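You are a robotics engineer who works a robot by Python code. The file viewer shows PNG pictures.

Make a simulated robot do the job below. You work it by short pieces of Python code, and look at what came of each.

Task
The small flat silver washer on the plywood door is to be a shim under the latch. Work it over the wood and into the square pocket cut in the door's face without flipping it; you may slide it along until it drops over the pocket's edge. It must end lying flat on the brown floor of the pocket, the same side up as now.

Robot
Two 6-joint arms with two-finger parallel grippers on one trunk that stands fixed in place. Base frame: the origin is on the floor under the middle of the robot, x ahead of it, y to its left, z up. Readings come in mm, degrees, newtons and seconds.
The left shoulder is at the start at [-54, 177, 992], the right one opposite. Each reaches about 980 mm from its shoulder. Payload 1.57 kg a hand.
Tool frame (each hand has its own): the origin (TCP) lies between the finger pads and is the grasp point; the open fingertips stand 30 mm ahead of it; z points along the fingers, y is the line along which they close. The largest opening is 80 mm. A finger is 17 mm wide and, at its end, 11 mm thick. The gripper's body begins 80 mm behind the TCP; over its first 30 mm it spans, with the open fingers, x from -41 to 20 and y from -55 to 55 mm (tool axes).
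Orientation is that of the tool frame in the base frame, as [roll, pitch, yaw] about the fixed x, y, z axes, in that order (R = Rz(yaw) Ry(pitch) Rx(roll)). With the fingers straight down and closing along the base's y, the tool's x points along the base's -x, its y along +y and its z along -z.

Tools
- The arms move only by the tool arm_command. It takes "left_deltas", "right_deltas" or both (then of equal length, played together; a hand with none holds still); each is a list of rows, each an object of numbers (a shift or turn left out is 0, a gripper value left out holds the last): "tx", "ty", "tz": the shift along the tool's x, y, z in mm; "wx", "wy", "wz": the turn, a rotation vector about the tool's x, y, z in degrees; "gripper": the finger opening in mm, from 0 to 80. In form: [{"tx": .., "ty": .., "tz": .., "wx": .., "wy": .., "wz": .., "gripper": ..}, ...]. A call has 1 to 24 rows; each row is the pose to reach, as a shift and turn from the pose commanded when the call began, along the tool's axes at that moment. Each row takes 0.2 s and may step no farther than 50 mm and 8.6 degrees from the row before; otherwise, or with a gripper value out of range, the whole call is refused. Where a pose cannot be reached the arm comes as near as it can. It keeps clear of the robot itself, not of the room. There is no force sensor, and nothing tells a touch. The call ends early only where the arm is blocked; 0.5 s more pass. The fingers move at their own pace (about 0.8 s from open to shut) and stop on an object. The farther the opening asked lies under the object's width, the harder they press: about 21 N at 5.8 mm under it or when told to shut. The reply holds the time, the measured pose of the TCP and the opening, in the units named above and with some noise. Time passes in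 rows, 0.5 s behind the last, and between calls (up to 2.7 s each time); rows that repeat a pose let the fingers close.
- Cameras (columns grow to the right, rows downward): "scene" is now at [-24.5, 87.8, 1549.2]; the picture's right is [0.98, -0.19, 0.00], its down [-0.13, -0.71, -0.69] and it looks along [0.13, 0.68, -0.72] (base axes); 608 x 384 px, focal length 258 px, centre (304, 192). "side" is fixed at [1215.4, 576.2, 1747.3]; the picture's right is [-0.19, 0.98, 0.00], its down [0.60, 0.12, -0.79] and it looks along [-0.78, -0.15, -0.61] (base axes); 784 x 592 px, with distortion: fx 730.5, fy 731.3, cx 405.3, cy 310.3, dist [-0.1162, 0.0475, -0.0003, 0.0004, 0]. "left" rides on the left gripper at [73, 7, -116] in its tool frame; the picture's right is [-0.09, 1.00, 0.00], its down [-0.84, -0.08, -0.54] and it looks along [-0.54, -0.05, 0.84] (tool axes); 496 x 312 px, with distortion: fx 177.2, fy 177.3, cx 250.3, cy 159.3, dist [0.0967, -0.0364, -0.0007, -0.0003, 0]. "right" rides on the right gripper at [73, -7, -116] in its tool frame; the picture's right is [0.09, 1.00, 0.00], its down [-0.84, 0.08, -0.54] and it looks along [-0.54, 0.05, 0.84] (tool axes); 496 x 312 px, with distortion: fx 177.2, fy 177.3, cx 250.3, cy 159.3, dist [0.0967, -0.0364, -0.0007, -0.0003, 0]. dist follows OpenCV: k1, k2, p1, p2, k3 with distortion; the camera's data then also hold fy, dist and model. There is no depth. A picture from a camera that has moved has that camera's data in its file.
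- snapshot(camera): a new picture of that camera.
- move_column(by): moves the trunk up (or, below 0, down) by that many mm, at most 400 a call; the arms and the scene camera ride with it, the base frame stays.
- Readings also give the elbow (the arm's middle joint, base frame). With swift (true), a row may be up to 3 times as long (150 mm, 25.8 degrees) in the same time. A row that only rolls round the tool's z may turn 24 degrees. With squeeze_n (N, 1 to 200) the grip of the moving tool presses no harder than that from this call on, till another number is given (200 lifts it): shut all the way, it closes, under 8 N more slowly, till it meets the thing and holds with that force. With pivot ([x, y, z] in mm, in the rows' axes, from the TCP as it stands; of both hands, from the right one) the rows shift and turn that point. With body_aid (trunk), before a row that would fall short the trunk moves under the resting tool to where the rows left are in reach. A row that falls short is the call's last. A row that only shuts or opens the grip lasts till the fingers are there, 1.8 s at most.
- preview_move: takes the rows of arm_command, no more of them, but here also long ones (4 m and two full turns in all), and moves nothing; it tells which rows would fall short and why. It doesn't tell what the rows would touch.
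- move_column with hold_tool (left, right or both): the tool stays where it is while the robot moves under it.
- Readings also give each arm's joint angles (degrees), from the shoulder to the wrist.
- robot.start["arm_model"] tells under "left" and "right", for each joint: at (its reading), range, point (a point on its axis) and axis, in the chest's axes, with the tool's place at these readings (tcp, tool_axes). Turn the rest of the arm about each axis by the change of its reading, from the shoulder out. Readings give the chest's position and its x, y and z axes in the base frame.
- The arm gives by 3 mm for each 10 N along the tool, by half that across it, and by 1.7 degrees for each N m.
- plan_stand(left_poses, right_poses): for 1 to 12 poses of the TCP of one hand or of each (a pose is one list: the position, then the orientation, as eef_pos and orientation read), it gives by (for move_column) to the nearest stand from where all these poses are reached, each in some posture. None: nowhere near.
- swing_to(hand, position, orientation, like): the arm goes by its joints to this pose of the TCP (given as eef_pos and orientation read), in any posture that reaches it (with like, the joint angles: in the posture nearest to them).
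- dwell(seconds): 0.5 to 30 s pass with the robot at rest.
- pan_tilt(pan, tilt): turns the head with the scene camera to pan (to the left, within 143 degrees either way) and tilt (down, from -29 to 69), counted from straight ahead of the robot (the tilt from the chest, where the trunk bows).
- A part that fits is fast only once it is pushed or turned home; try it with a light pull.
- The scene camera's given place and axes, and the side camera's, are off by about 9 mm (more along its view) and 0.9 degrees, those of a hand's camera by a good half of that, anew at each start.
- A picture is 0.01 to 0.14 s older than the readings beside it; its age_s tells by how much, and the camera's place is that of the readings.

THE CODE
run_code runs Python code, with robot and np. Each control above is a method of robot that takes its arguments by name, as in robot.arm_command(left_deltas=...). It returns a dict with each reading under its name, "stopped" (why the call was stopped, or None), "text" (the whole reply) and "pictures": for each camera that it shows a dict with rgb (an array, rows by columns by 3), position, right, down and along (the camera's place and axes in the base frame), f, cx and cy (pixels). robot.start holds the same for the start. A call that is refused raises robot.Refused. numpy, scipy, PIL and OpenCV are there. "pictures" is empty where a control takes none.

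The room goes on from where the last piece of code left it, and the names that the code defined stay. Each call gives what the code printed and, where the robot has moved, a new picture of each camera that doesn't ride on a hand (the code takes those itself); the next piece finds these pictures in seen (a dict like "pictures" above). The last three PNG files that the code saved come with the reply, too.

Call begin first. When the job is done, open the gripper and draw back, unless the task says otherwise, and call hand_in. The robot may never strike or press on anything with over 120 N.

Request:
begin()

```text
The code runs in /workdir/runs/start0.
time: 0.0
left_eef_pos: [59.1, 515.5, 1138.6]
left_orientation: [-180.0, 0.1, -179.9]
left_finger_gap: 79.9
left_joint angles: [80.0, -11.6, 0.0, 82.4, 8.0, 88.6, -80.1]
left_elbow: [-16.7, 108.2, 1326.6]
right_eef_pos: [413.8, 31.5, 1171.3]
right_orientation: [-180.0, 0.1, -179.9]
right_finger_gap: 79.8
right_joint angles: [-27.2, 10.6, 0.0, 67.3, -3.8, 82.7, 27.4]
right_elbow: [52.1, -147.3, 1317.4]
trunk travel left (down, up): [-275.0, 53.0]
chest position: [-83.7, 0.0, 998.7]
chest axes: [[0.9899, 0.0, -0.1418], [0.0, 1.0, 0.0], [0.1418, 0.0, 0.9899]]
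head pan, tilt: [79.3, 46.0]
at 0 s; pictures: scene, side
```

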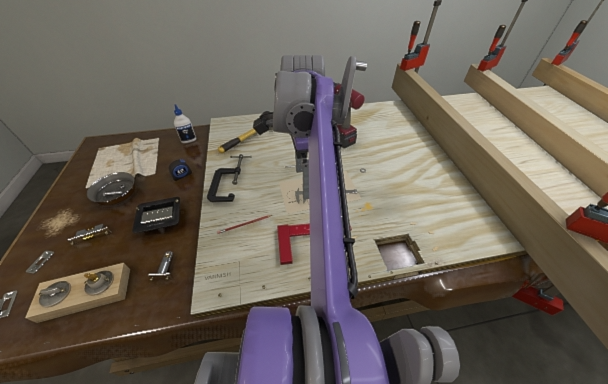

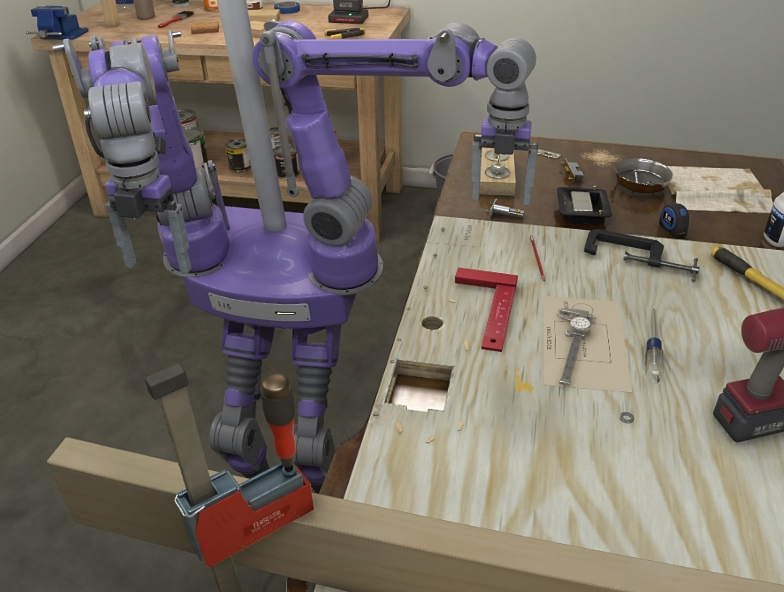

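```python
import numpy as np, cv2, json
from PIL import Image
print(robot.start.keys())
for k,v in robot.start.items():
    if k not in('pictures','text'): print(k,v)
for c,p in robot.start['pictures'].items():
    print(c,{k:v for k,v in p.items() if k!='rgb'})
def save(p,name,scale=2,crop=None):
    im=p['rgb'] if isinstance(p,dict) else p
    if crop: im=im[crop[1]:crop[3],crop[0]:crop[2]]
    im=cv2.resize(im,None,fx=scale,fy=scale,interpolation=cv2.INTER_CUBIC)
    Image.fromarray(im).save(name)
r=robot.snapshot(camera='left')
print(r['text'])
pl=r['pictures']['left']
print({k:v for k,v in pl.items() if k!='rgb'})
save(pl,'l.png',2)
save(robot.start['pictures']['side'],'s.png',3,(350,270,730,490))
save(robot.start['pictures']['scene'],'sc.png',4,(260,130,480,310))
```

```text
dict_keys(['stopped', 'text', 'time', 'left_eef_pos', 'left_orientation', 'left_finger_gap', 'left_joint angles', 'left_elbow', 'right_eef_pos', 'right_orientation', 'right_finger_gap', 'right_joint angles', 'right_elbow', 'trunk travel left (down, up)', 'chest position', 'chest axes', 'head pan, tilt', 'pictures', 'arm_model'])
stopped None
time 0.0
left_eef_pos [59.1, 515.5, 1138.6]
left_orientation [-180.0, 0.1, -179.9]
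left_finger_gap 79.9
left_joint angles [80.0, -11.6, 0.0, 82.4, 8.0, 88.6, -80.1]
left_elbow [-16.7, 108.2, 1326.6]
right_eef_pos [413.8, 31.5, 1171.3]
right_orientation [-180.0, 0.1, -179.9]
right_finger_gap 79.8
right_joint angles [-27.2, 10.6, 0.0, 67.3, -3.8, 82.7, 27.4]
right_elbow [52.1, -147.3, 1317.4]
trunk travel left (down, up) [-275.0, 53.0]
chest position [-83.7, 0.0, 998.7]
chest axes [[0.9899, 0.0, -0.1418], [0.0, 1.0, 0.0], [0.1418, 0.0, 0.9899]]
head pan, tilt [79.3, 46.0]
arm_model {'left': {'at': [80.0, -11.58, 0.0, 82.39, 8.03, 88.59, -80.1], 'range': [[-129.0, 129.0], [-52.0, 84.0], [0.0, 0.0], [28.0, 167.0], [-164.0, 164.0], [-115.0, 115.0], [-172.0, 172.0]], 'point': [[30.0, 176.6, -161.9], [30.0, 176.6, 0.0], [26.4, 156.2, 100.9], [18.1, 108.7, 336.2], [72.6, 418.0, 378.2], [89.9, 516.5, 378.2], [99.1, 516.5, 313.8]], 'axis': [[0.0, 0.0, 1.0], [0.0, 0.0, 0.0], [0.0, 0.0, 0.0], [0.0, 0.0, 0.0], [-0.1736, -0.9848, 0.0], [-0.9752, 0.1719, -0.1397], [-0.1419, -0.0001, 0.9899]], 'slides': [False, False, False, False, False, False, False], 'tcp': [121.1, 516.5, 160.4], 'tool_axes': [[-0.9899, -0.0001, -0.1419], [-0.0001, 1.0, 0.0001], [0.1419, 0.0001, -0.9899]]}, 'right': {'at': [-27.18, 10.63, 0.0, 67.3, -3.76, 82.72, 27.42], 'range': [[-129.0, 129.0], [-52.0, 84.0], [0.0, 0.0], [28.0, 167.0], [-164.0, 164.0], [-115.0, 115.0], [-172.0, 172.0]], 'point': [[30.0, -176.6, -161.9], [30.0, -176.6, 0.0], [46.9, -167.9, 101.2], [86.3, -147.6, 337.3], [346.3, -14.2, 459.5], [435.3, 31.5, 459.5], [444.6, 31.5, 395.2]], 'axis': [[0.0, 0.0, -1.0], [0.0, 0.0, 0.0], [0.0, 0.0, 0.0], [0.0, 0.0, 0.0], [0.8896, 0.4567, 0.0], [-0.4557, 0.8877, -0.0655], [0.1423, 0.0, -0.9898]], 'slides': [False, False, False, False, False, False, False], 'tcp': [466.6, 31.5, 241.8], 'tool_axes':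 [[-0.9898, 0.0, -0.1423], [0.0, 1.0, 0.0], [0.1423, 0.0, -0.9898]]}}
scene {'position': array([ -24.5,   87.8, 1549.2]), 'right': array([ 0.9825, -0.1863,  0.    ]), 'down': array([-0.134 , -0.7068, -0.6946]), 'along': array([ 0.1294,  0.6825, -0.7194]), 'f': 257.6, 'cx': 304.0, 'cy': 192.0, 'age_s': 0.017}
right {'position': array([ 339.4,   24.8, 1286.6]), 'right': array([-0.0936,  0.9957,  0.0013]), 'down': array([0.8366, 0.078 , 0.5421]), 'along': array([ 0.5396,  0.0518, -0.8403]), 'f': 177.2, 'cx': 250.3, 'cy': 159.3, 'fy': 177.3, 'dist': array([ 0.0967, -0.0364, -0.0007, -0.0003,  0.    ]), 'model': 'radial', 'age_s': 0.018}
left {'position': array([ -16.3,  522. , 1255.8]), 'right': array([ 9.270e-02,  9.957e-01, -5.000e-04]), 'down': array([ 0.837 , -0.0777,  0.5416]), 'along': array([ 0.5392, -0.0506, -0.8407]), 'f': 177.2, 'cx': 250.3, 'cy': 159.3, 'fy': 177.3, 'dist': array([ 0.0967, -0.0364, -0.0007, -0.0003,  0.    ]), 'model': 'radial', 'age_s': 0.018}
side {'position': array([1215.4,  576.2, 1747.3]), 'right': array([-0.1943,  0.9809,  0.    ]), 'down': array([ 0.5963,  0.1181, -0.794 ]), 'along': array([-0.7789, -0.1543, -0.6079]), 'f': 730.5, 'cx': 405.3, 'cy': 310.3, 'fy': 731.3, 'dist': array([-0.1162,  0.0475, -0.0003,  0.0004,  0.    ]), 'model': 'radial', 'age_s': 0.026}
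taken
{'position': array([ -16.3,  522. , 1255.8]), 'right': array([ 9.270e-02,  9.957e-01, -5.000e-04]), 'down': array([ 0.837 , -0.0777,  0.5416]), 'along': array([ 0.5392, -0.0506, -0.8407]), 'f': 177.2, 'cx': 250.3, 'cy': 159.3, 'fy': 177.3, 'dist': array([ 0.0967, -0.0364, -0.0007, -0.0003,  0.    ]), 'model': 'radial', 'age_s': 0.018}
at 0 s; pictures: l.png, s.png, sc.png
```

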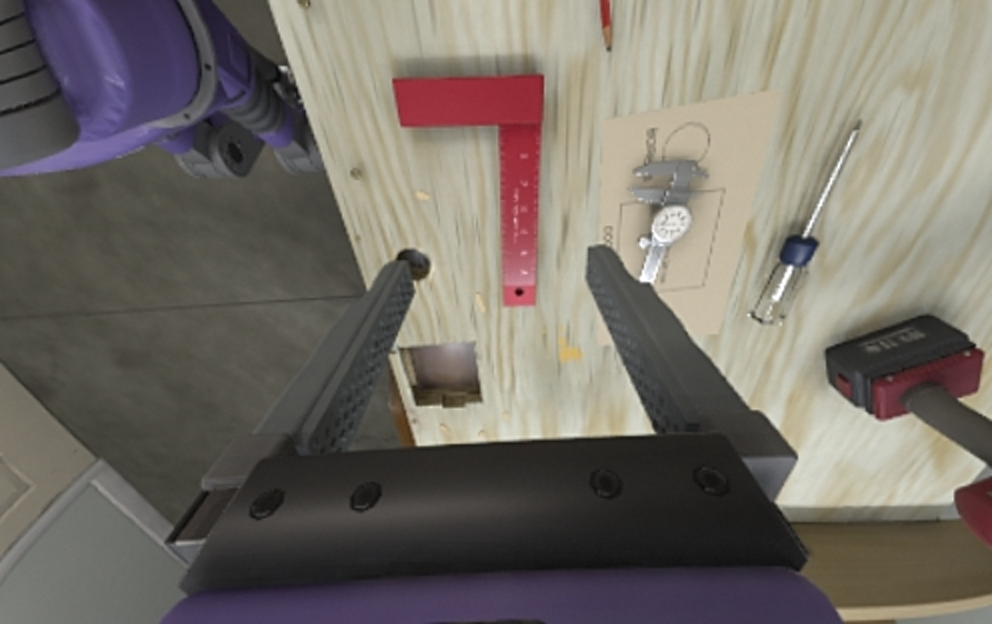

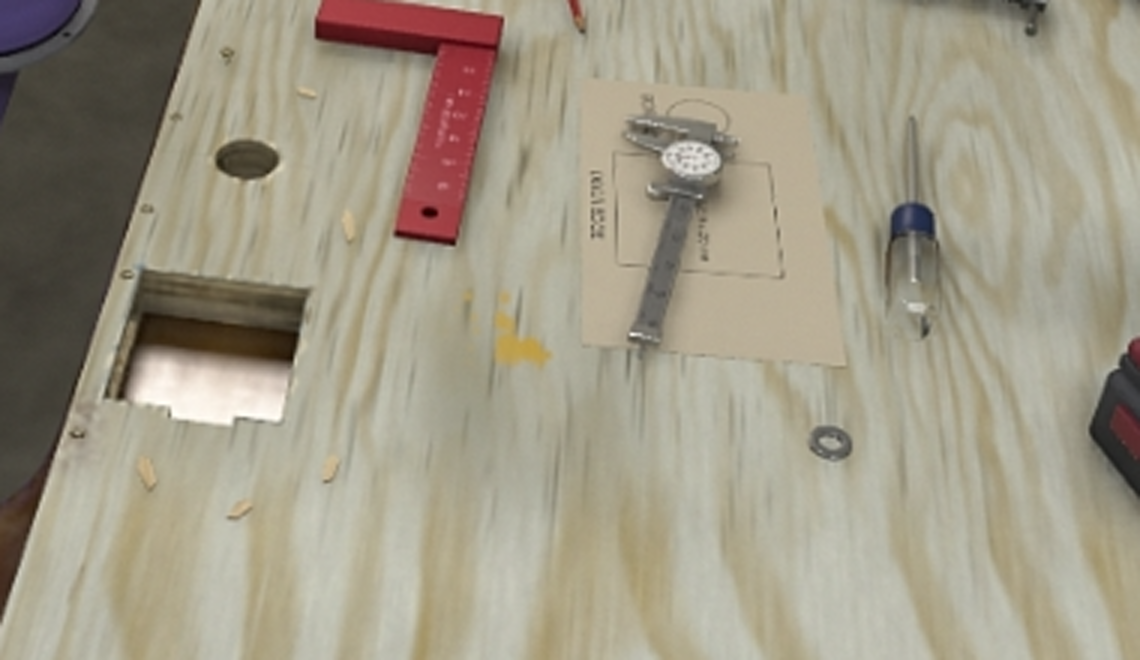

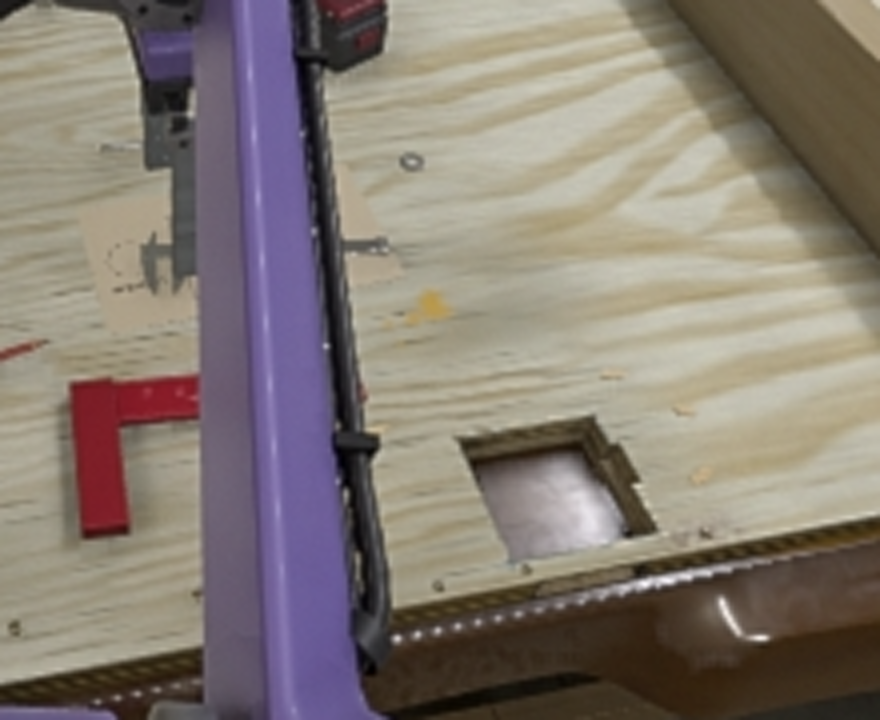

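```python
from scipy.spatial.transform import Rotation as Rot
def K(p): return np.array([[p['f'],0,p['cx']],[0,p.get('fy',p['f']),p['cy']],[0,0,1.]])
def ray(p,uv):
    d=p.get('dist',None)
    if d is None: d=np.zeros(5)
    n=cv2.undistortPointsIter(np.array([[uv]],float),K(p),np.array(d,float),None,None,(3,100,1e-9))[0,0]
    v=n[0]*np.array(p['right'])+n[1]*np.array(p['down'])+np.array(p['along'])
    return np.array(p['position'],float),v/np.linalg.norm(v)
def onz(p,uv,z):
    o,v=ray(p,uv); return o+v*(z-o[2])/v[2]
def proj(p,X):
    X=np.atleast_2d(np.array(X,float))-p['position']
    c=np.stack([X@p['right'],X@p['down'],X@p['along']],1)
    d=p.get('dist',None)
    if d is None: d=np.zeros(5)
    return cv2.projectPoints(c,np.zeros(3),np.zeros(3),K(p),np.array(d,float))[0][:,0]
def tri(obs):
    A=np.zeros((3,3));b=np.zeros(3);R=[]
    for p,uv in obs:
        o,v=ray(p,uv);M=np.eye(3)-np.outer(v,v);A+=M;b+=M@o;R.append((o,M))
    X=np.linalg.solve(A,b)
    return X.round(1),[round(float(np.linalg.norm(M@(X-o))),1) for o,M in R]
S0=robot.start['pictures']['side'];C0=robot.start['pictures']['scene']
s=lambda x,y:(350+(x+.5)/3-.5,270+(y+.5)/3-.5)
c=lambda x,y:(260+(x+.5)/4-.5,130+(y+.5)/4-.5)
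l=lambda x,y:((x+.5)/2-.5,(y+.5)/2-.5)
print('washer',tri([(S0,s(830,442)),(C0,c(411,161))]))
print('c far-left',tri([(S0,s(311,288)),(C0,c(457,437)),(pl,l(474,342))]))
print('c far-right',tri([(S0,s(282,423)),(C0,c(594,415)),(pl,l(482,401))]))
print('c near-right',tri([(S0,s(105,401)),(C0,c(657,533)),(pl,l(415,406))]))
print('c near-left',tri([(S0,s(141,268)),(pl,l(398,347))]))
print('pencil',tri([(S0,s(582,32)),(C0,c(47,343)),(pl,l(609,50))]))
print('stain',tri([(S0,s(520,350)),(C0,c(432,305)),(pl,l(570,353))]))
```

```text
washer (array([333.8, 771.6, 899.6]), [4.8, 4.8])
c far-left (array([256.7, 470. , 892.6]), [3.6, 9.0, 10.7])
c far-right (array([366.7, 469. , 889.9]), [4.4, 10.8, 13.1])
c near-right (array([366.2, 370.2, 888.6]), [4.6, 9.7, 11.9])
c near-left (array([251.8, 366.1, 884.7]), [3.7, 3.7])
pencil (array([-28.6, 614.5, 898.7]), [3.3, 5.8, 6.7])
stain (array([285.9, 594.5, 892.2]), [3.4, 10.4, 11.8])
at 0 s; pictures: none, as the robot has not moved
```

```python
for nm,uv in dict(drill1=(714,409),drill2=(737,442),paper1=(632,391),paper2=(544,385),cal=(565,384),sd=(657,381),beam=(500,520)).items():
    print(nm,onz(S0,uv,895).round())
print(robot.plan_stand(left_poses=[[334,772,925,180,0,180],[334,772,1050,180,0,180],[310,420,880,180,0,180],[310,420,1050,180,0,180]])['text'])
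def Rof(o): return Rot.from_euler('xyz',o,degrees=True).as_matrix()
cmd={'p':np.array(robot.start['left_eef_pos'],float),'R':Rof(robot.start['left_orientation'])}
RD=Rof([180,0,180])
last={}
def rows_to(p,R=None,step=30,ang=6,g=None,hold=0):
    p=np.array(p,float)
    if R is None: R=cmd['R']
    d=cmd['R'].T@(p-cmd['p']); w=Rot.from_matrix(cmd['R'].T@R).as_rotvec(degrees=True)
    n=max(1,int(np.ceil(np.linalg.norm(d)/step)),int(np.ceil(np.linalg.norm(w)/ang)))
    rows=[]
    for i in list(range(1,n+1))+[n]*hold:
        t=i/n
        r=dict(tx=d[0]*t,ty=d[1]*t,tz=d[2]*t,wx=w[0]*t,wy=w[1]*t,wz=w[2]*t)
        r={k:float(v) for k,v in r.items()}
        if g is not None: r['gripper']=float(g)
        rows.append(r)
    return rows,p,R
def go(p,R=None,step=30,ang=6,g=None,hold=0,verbose=True,**kw):
    rows,p,R=rows_to(p,R,step,ang,g,hold)
    assert len(rows)<=24,len(rows)
    r=robot.arm_command(left_deltas=rows,**kw)
    cmd['p']=p;cmd['R']=R
    last['r']=r
    if verbose: print('cmd',p.round(1),'meas',r['left_eef_pos'],r['left_orientation'],'gap',r['left_finger_gap'],'stop',r['stopped'])
    if r['stopped']: print(r['text'])
    return r
def snap(c='left'): return robot.snapshot(camera=c)['pictures'][c]
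rows,_,_=rows_to([310,450,1060],RD)
print(robot.preview_move(left_deltas=rows)['text'])
```

```text
drill1 [288. 915. 895.]
drill2 [358. 943. 895.]
paper1 [269. 781. 895.]
paper2 [282. 632. 895.]
cal [273. 667. 895.]
sd [236. 825. 895.]
beam [573. 585. 895.]
by: None
every row is in reach
at 0 s; pictures: scene, side
```

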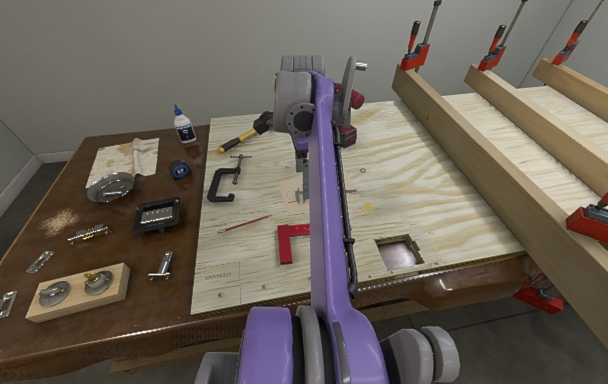

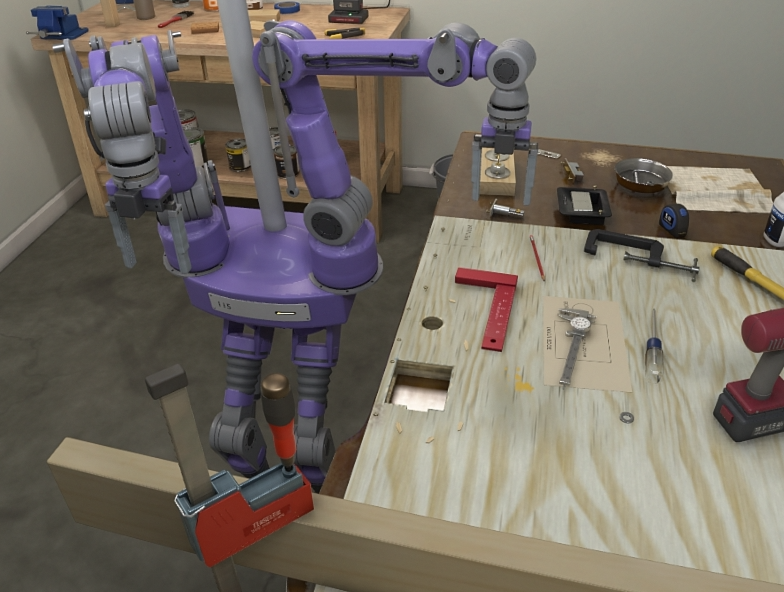

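```python
for P in [[334,772,925],[334,772,960],[334,772,1000],[334,772,1050],[334,700,925],[334,600,925],[310,420,925],[310,420,880],[310,420,1050]]:
    t=robot.plan_stand(left_poses=[P+[180,0,180]])['text']
    rows,_,_=rows_to(P,RD,step=45)
    print(P,t,'|',robot.preview_move(left_deltas=rows)['text'])
```

```text
[334, 772, 925] by: None | every row is in reach
[334, 772, 960] by: None | every row is in reach
[334, 772, 1000] by: None | every row is in reach
[334, 772, 1050] by: None | left hand would fall short: row 9 (row 9: the arm is stretched; short by 19.0 mm and 0.0 degrees; the last pose is in reach with the trunk moved by 50.0 mm; with body_aid the robot looks for a place from which the rows are in reach)
[334, 700, 925] by: 0.0 | every row is in reach
[334, 600, 925] by: 0.0 | every row is in reach
[310, 420, 925] by: 0.0 | every row is in reach
[310, 420, 880] by: 0.0 | every row is in reach
[310, 420, 1050] by: 0.0 | every row is in reach
at 0 s; pictures: scene, side
```

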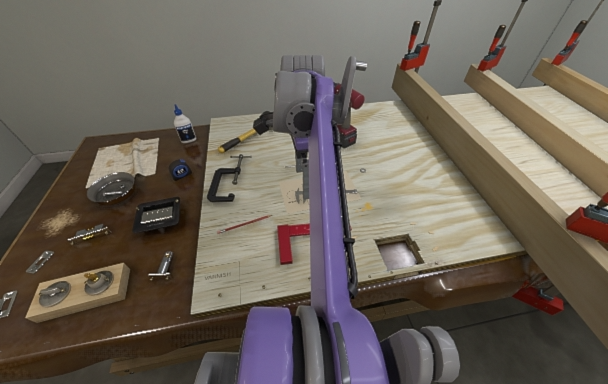

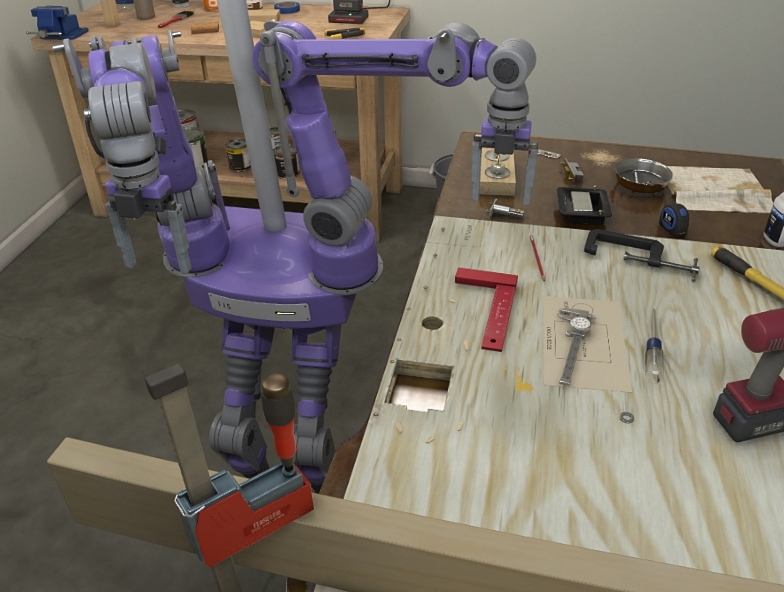

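```python
views=[]
def look(name=None,scale=2,crop=None):
    p=snap('left'); views.append((p,cmd['p'].copy(),cmd['R'].copy()))
    if name: save(p,name,scale,crop)
    return p
go([310,450,1100],RD)
go([310,420,1010],RD)
pA=look('a.png')
go([310,520,1000],RD)
pB=look('b.png')
```

```text
cmd [ 310.  450. 1100.] meas [308.7, 450.6, 1099.4] [-180.0, 0.0, -179.9] gap 79.9 stop None
cmd [ 310.  420. 1010.] meas [308.9, 419.9, 1010.7] [-180.0, 0.1, -179.9] gap 79.9 stop None
cmd [ 310.  520. 1000.] meas [310.2, 523.0, 1000.2] [-179.9, 0.1, -179.9] gap 79.9 stop None
at 5 s; pictures: scene, side, a.png, b.png
```

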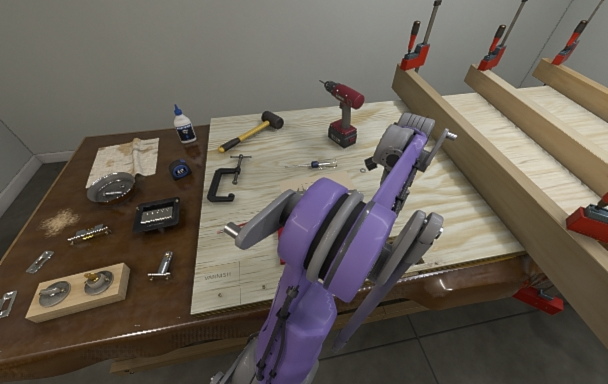

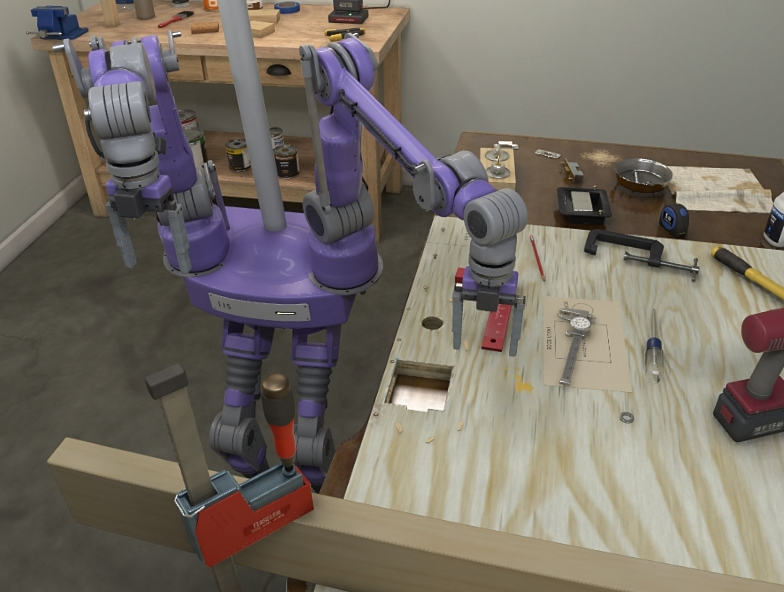

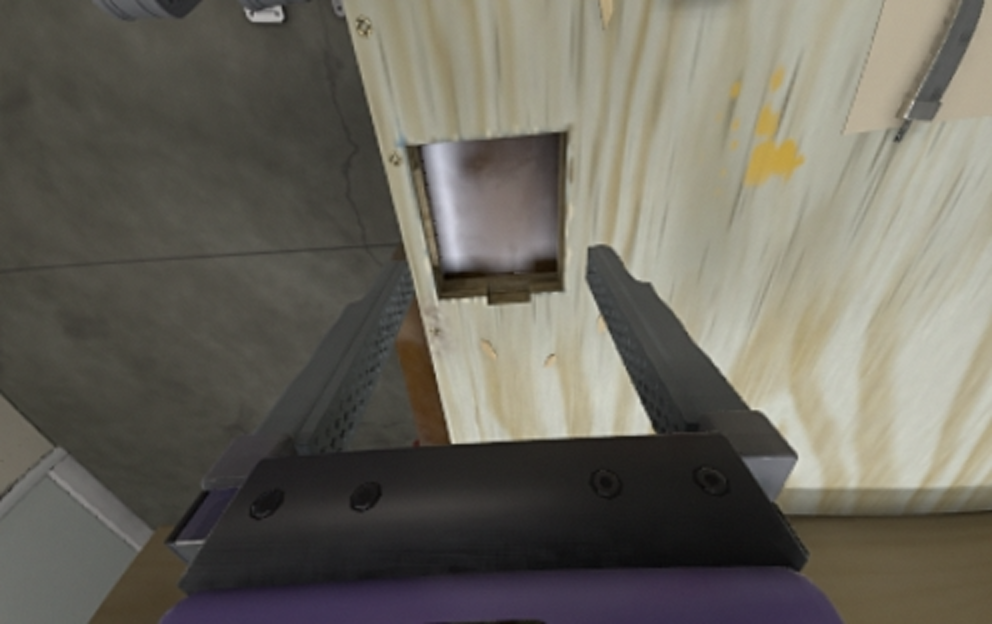

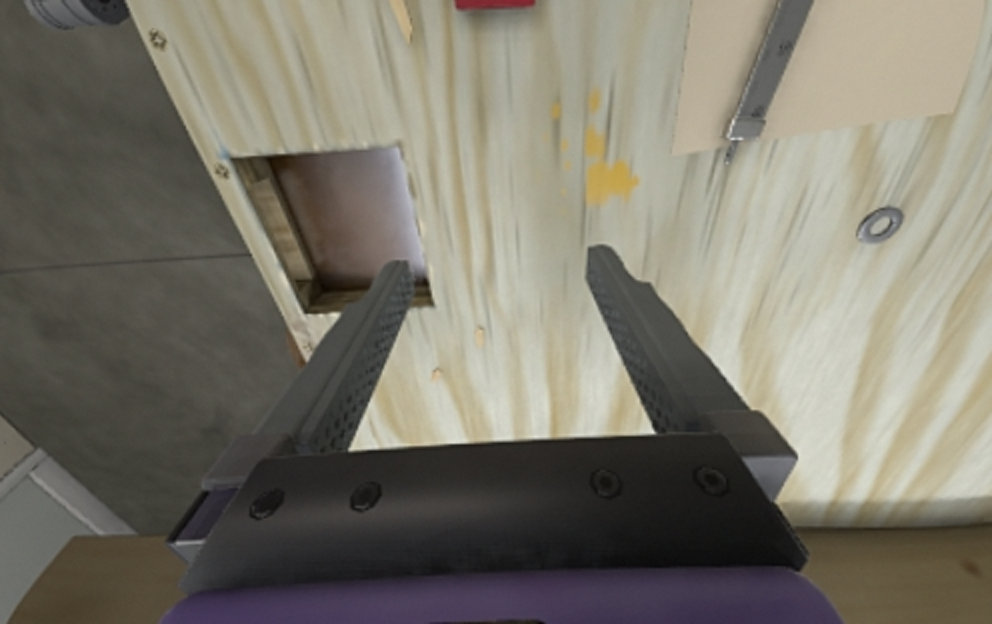

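```python
go([330,640,990],RD,hold=2)
pC=look('a.png')
go([334,750,980],RD,step=20,hold=2)
pD=look('b.png')
r=robot.dwell(seconds=0.5);print(r['text'])
```

```text
cmd [330. 640. 990.] meas [330.2, 641.0, 987.6] [-180.0, 0.1, -179.9] gap 79.9 stop None
cmd [334. 750. 980.] meas [332.7, 751.1, 977.3] [-180.0, 0.1, -179.9] gap 79.9 stop None
time: 8.7
left_eef_pos: [332.8, 751.2, 977.1]
left_orientation: [-180.0, 0.1, -179.9]
left_finger_gap: 79.9
left_joint angles: [58.3, 49.1, 0.0, 84.0, 7.0, 85.7, -58.6]
left_elbow: [110.4, 398.4, 1198.2]
right_eef_pos: [413.8, 31.5, 1171.3]
right_orientation: [-180.0, 0.1, -179.9]
right_finger_gap: 79.8
right_joint angles: [-27.2, 10.6, 0.0, 67.3, -3.8, 82.7, 27.4]
right_elbow: [48.9, -149.2, 1318.5]
trunk travel left (down, up): [-275.0, 53.0]
chest position: [-83.7, -0.1, 998.6]
chest axes: [[0.9899, 0.0, -0.1418], [0.0, 1.0, 0.0001], [0.1418, -0.0001, 0.9899]]
head pan, tilt: [79.3, 46.0]
at 9 s; pictures: scene, side, a.png, b.png
```

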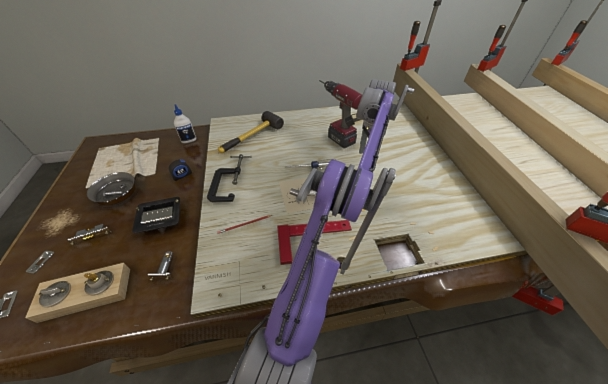

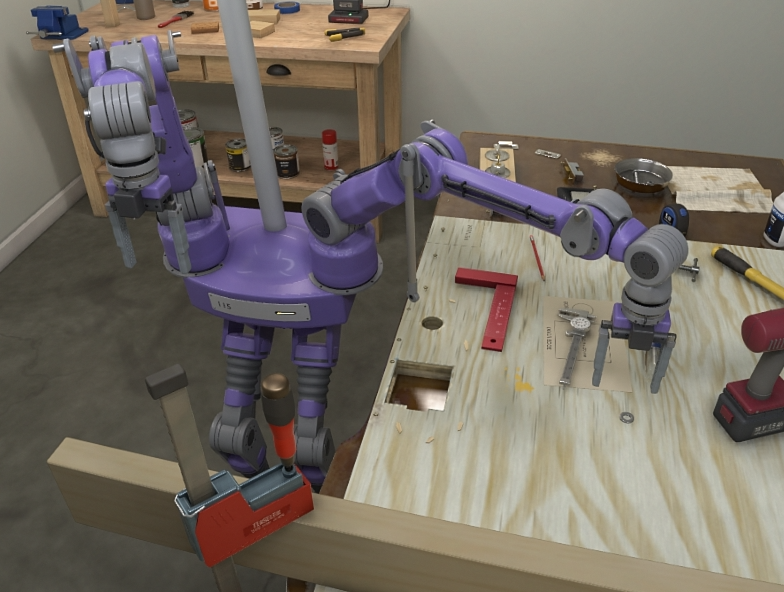

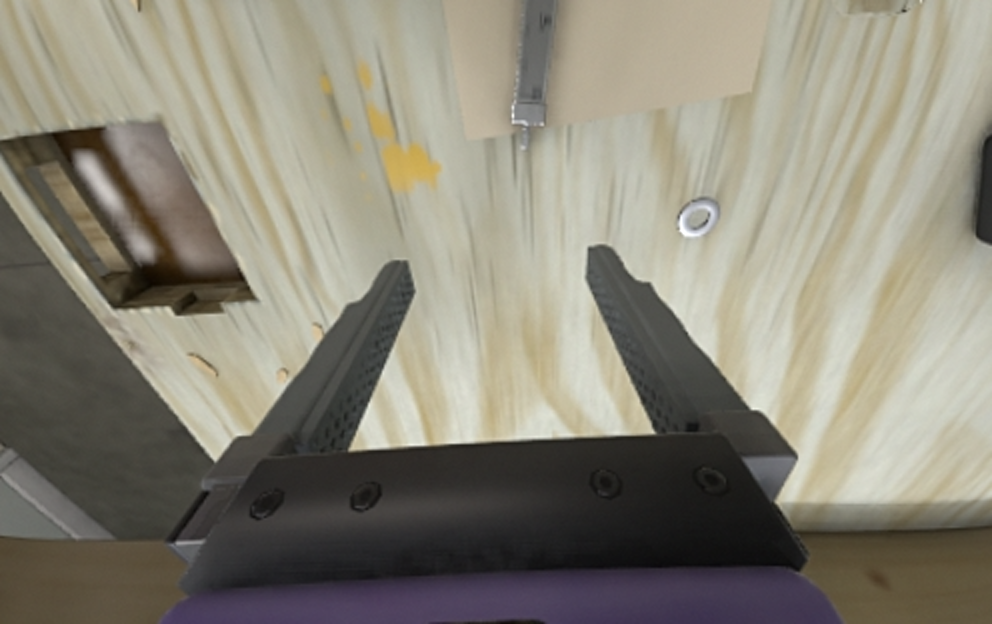

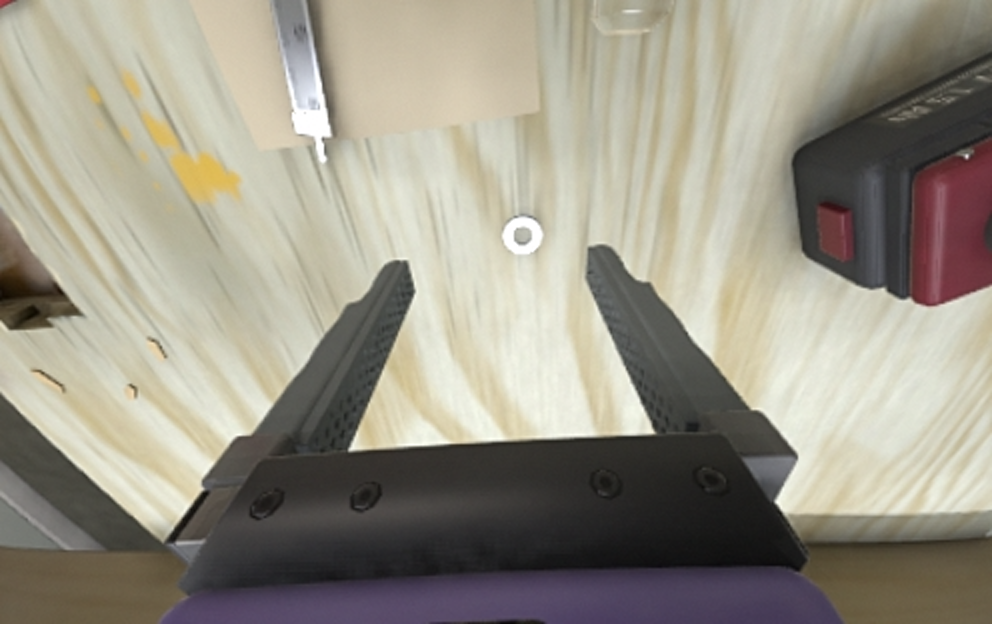

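```python
print('rod end',tri([(seen['side'],(412,298)),(seen['scene'],(343,270))]))
print('rod top',tri([(seen['side'],(409,154)),(seen['scene'],(390,171))]))
print('washer',tri([(pB,l(879,225)),(pC,l(698,217)),(pD,l(522,234))]))
print('papercorner1',tri([(pA,l(843,134)),(pB,l(672,155)),(pC,l(466,140)),(pD,l(259,150))]))
print('papercorner2',tri([(pB,l(953,113)),(pC,l(752,92)),(pD,l(540,111))]))
print('pk +y -x',tri([(pA,l(568,131)),(pB,l(400,146)),(pC,l(162,120))]))
print('pk +y +x',tri([(pA,l(564,291)),(pB,l(434,305)),(pC,l(257,300)),(pD,l(82,315))]))
print('pk -y +x',tri([(pA,l(439,299)),(pB,l(305,313)),(pC,l(112,308))]))
print('pk -y -x',tri([(pA,l(407,146)),(pB,l(231,158))]))
print('floor -y +x',tri([(pA,l(445,274)),(pB,l(321,290)),(pC,l(146,285))]))
print('tips',proj(pD,[[332.8,751.2-40,947.1],[332.8,751.2+40,947.1]])*2)
save(seen['side'],'s.png',4,(340,110,560,430))
save(pD,'a.png',8,(190,90,320,160))
save(pA,'b.png',8,(185,50,305,170))
```

```text
rod end (array([133.2, 376.6, 934.8]), [2.1, 2.1])
rod top (array([ 184.1,  382.4, 1254.4]), [5.5, 5.5])
washer (array([336.2, 763.6, 880.4]), [1.3, 0.7, 1.9])
papercorner1 (array([280.2, 626.9, 880.3]), [2.3, 0.4, 0.6, 2.8])
papercorner2 (array([273.6, 776.1, 881.1]), [1.3, 0.9, 2.3])
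pk +y -x (array([260.9, 466.5, 877.1]), [1.7, 0.8, 1.0])
pk +y +x (array([369. , 465. , 879.9]), [2.2, 0.2, 1.3, 2.4])
pk -y +x (array([368.2, 365.9, 879.4]), [1.3, 0.7, 0.7])
pk -y -x (array([260.2, 367.5, 880.4]), [1.1, 1.1])
floor -y +x (array([363.4, 367.7, 850. ]), [1.2, 0.5, 1.3])
tips [[416.57207747 289.51044492]
 [589.27645303 275.13056397]]
at 9 s; pictures: s.png, a.png, b.png
```

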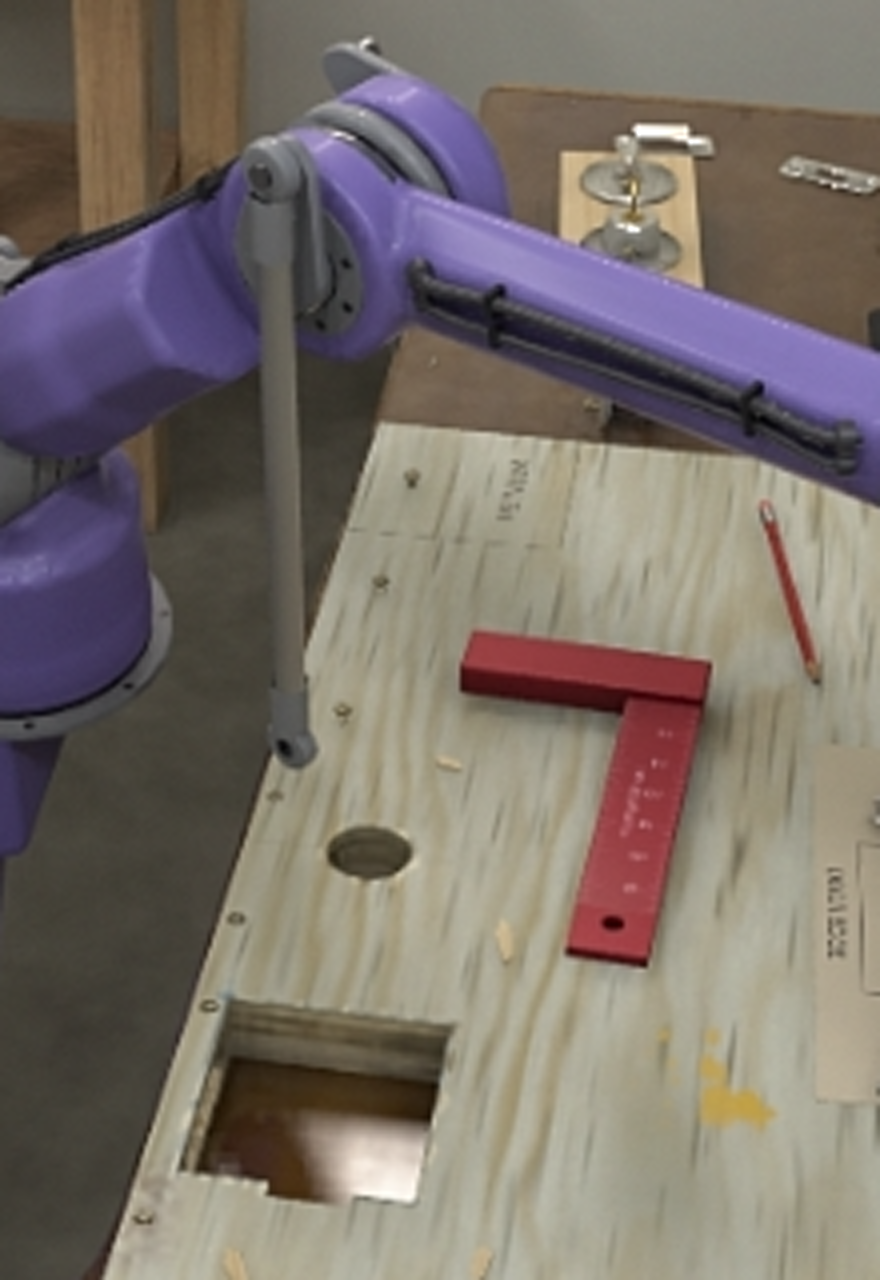

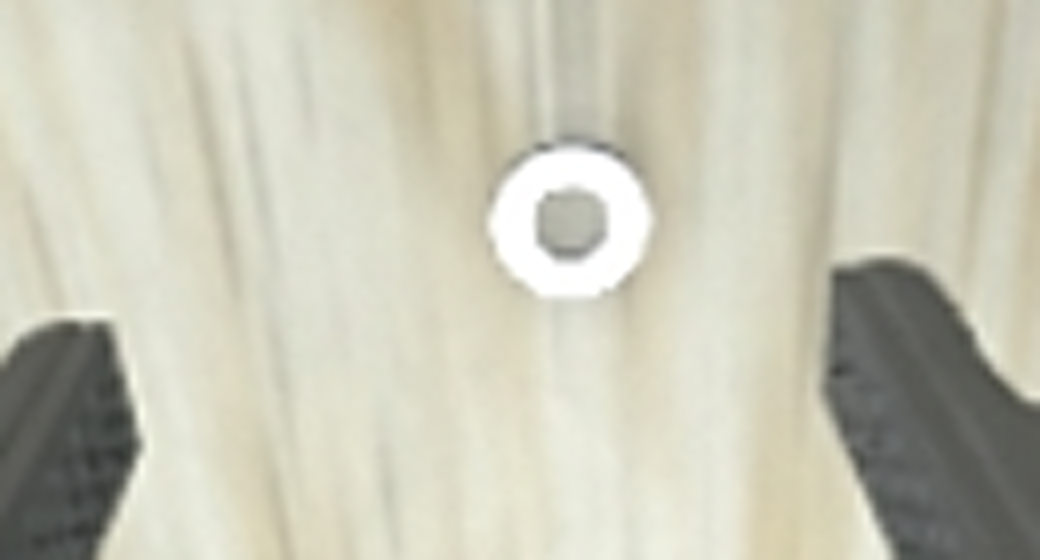

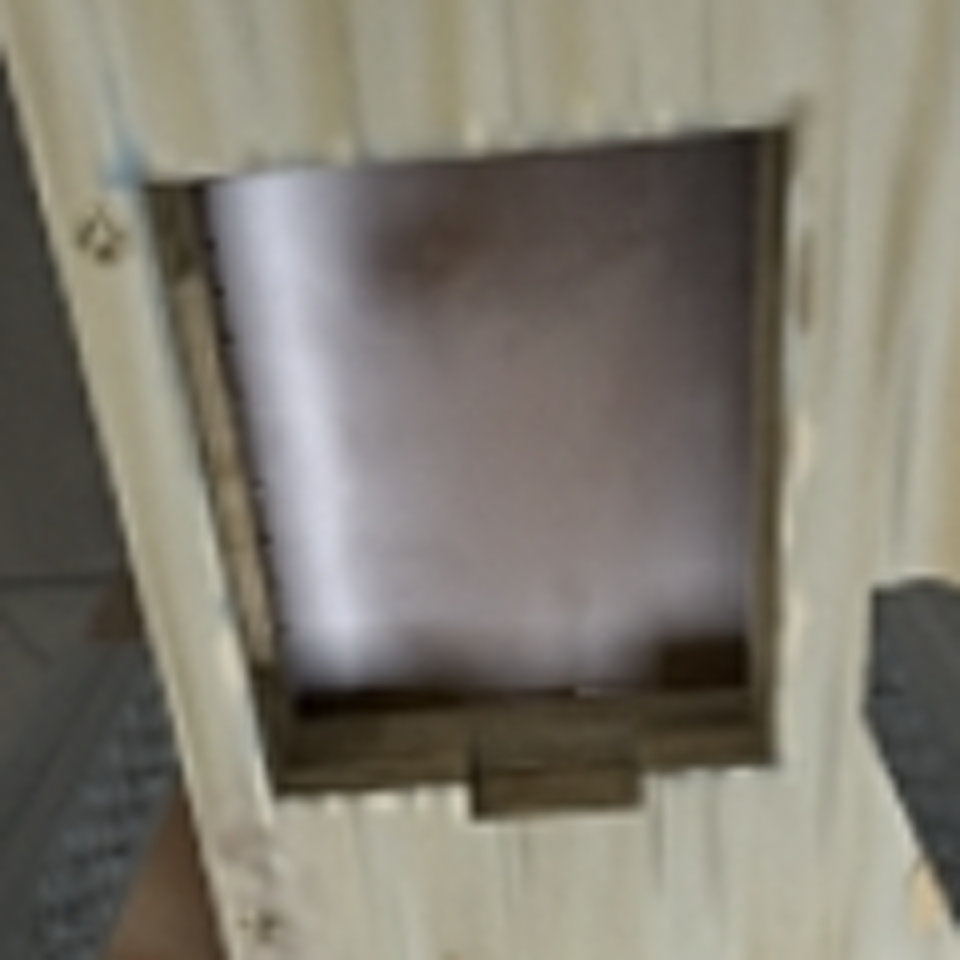

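```python
go([330,640,990],RD,hold=1)
r=robot.move_column(by=50);print(r['text'])
```

```text
cmd [330. 640. 990.] meas [329.2, 641.4, 987.8] [-180.0, 0.1, -179.9] gap 79.9 stop None
time: 11.3
left_eef_pos: [326.6, 640.3, 1038.8]
left_orientation: [179.9, 0.0, -179.9]
left_finger_gap: 79.9
left_joint angles: [54.2, 28.0, 0.0, 101.5, 3.3, 87.5, -54.2]
left_elbow: [96.6, 307.1, 1338.1]
right_eef_pos: [410.0, 32.4, 1220.0]
right_orientation: [179.9, 0.2, -179.9]
right_finger_gap: 79.8
right_joint angles: [-27.2, 8.1, 0.0, 74.2, -1.9, 86.2, 27.3]
right_elbow: [47.0, -155.3, 1380.3]
trunk travel left (down, up): [-325.0, 3.0]
chest position: [-52.6, 0.3, 1046.6]
chest axes: [[0.9973, 0.0, -0.073], [0.0, 1.0, -0.0002], [0.073, 0.0002, 0.9973]]
head pan, tilt: [79.3, 46.0]
at 11 s; pictures: scene, side
```

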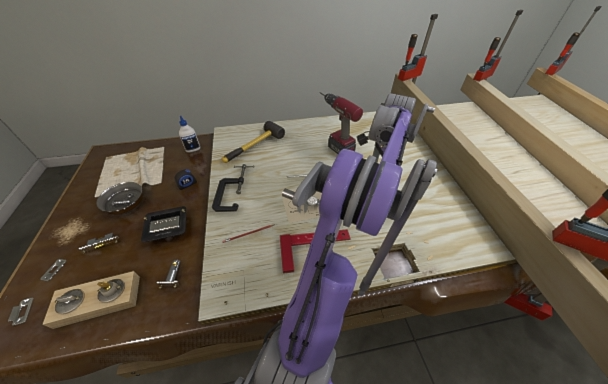

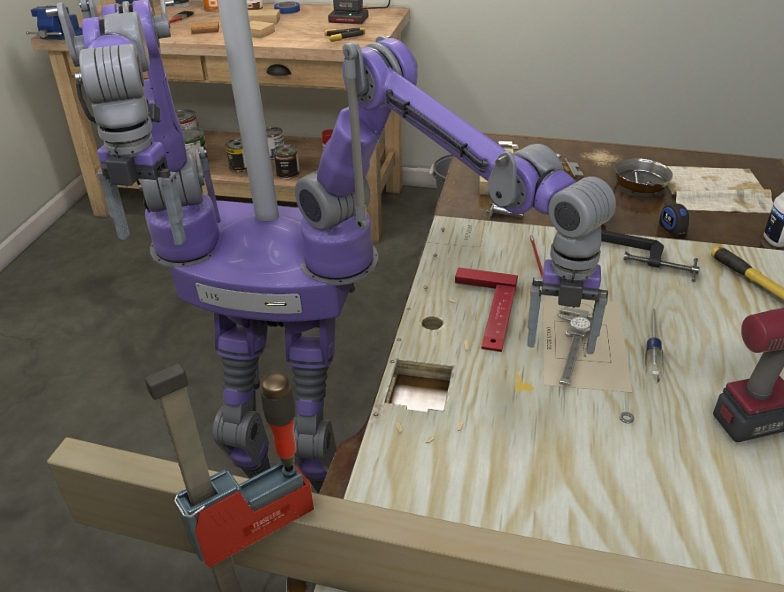

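```python
cmd['p']=np.array([327.5,640,1040.]);cmd['R']=RD.copy()
def Rz(a): return Rot.from_euler('z',a,degrees=True).as_matrix()
def Ry(a): return Rot.from_euler('y',a,degrees=True).as_matrix()
def Rx(a): return Rot.from_euler('x',a,degrees=True).as_matrix()
cal=[]
def shot():
    robot.dwell(seconds=0.5)
    r=robot.snapshot(camera='left');p=r['pictures']['left']
    cal.append(p);return p
for P,R in [([330,620,990],RD),([330,620,980],Rz(50)@RD),([330,620,980],Rz(-50)@RD),([330,620,980],Rz(-90)@RD),([340,600,980],Ry(20)@RD),([340,560,950],RD),([340,680,950],RD)]:
    rows,_,_=rows_to(P,R)
    t=robot.preview_move(left_deltas=rows)['text']
    if 'every row' not in t: print(P,t);continue
    go(P,R,hold=1);shot()
Image.fromarray(np.vstack([np.hstack([cal[i]['rgb'],cal[i+1]['rgb']]) for i in (0,2,4)])).save('a.png')
```

```text
cmd [330. 620. 990.] meas [331.7, 620.6, 988.1] [179.9, 0.0, -179.9] gap 79.9 stop None
cmd [330. 620. 980.] meas [331.9, 619.9, 979.7] [179.7, 0.0, -130.1] gap 79.9 stop None
cmd [330. 620. 980.] meas [332.6, 621.9, 979.0] [180.0, -0.2, 129.8] gap 79.9 stop None
cmd [330. 620. 980.] meas [333.8, 620.5, 979.9] [-179.9, -0.2, 89.6] gap 79.9 stop None
cmd [340. 600. 980.] meas [342.2, 601.0, 979.1] [180.0, -20.0, 179.7] gap 79.9 stop None
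cmd [340. 560. 950.] meas [342.2, 560.1, 948.6] [179.9, -0.2, 179.7] gap 79.9 stop None
cmd [340. 680. 950.] meas [340.2, 680.5, 948.7] [179.9, -0.2, 179.7] gap 79.9 stop None
at 30 s; pictures: scene, side, a.png
```

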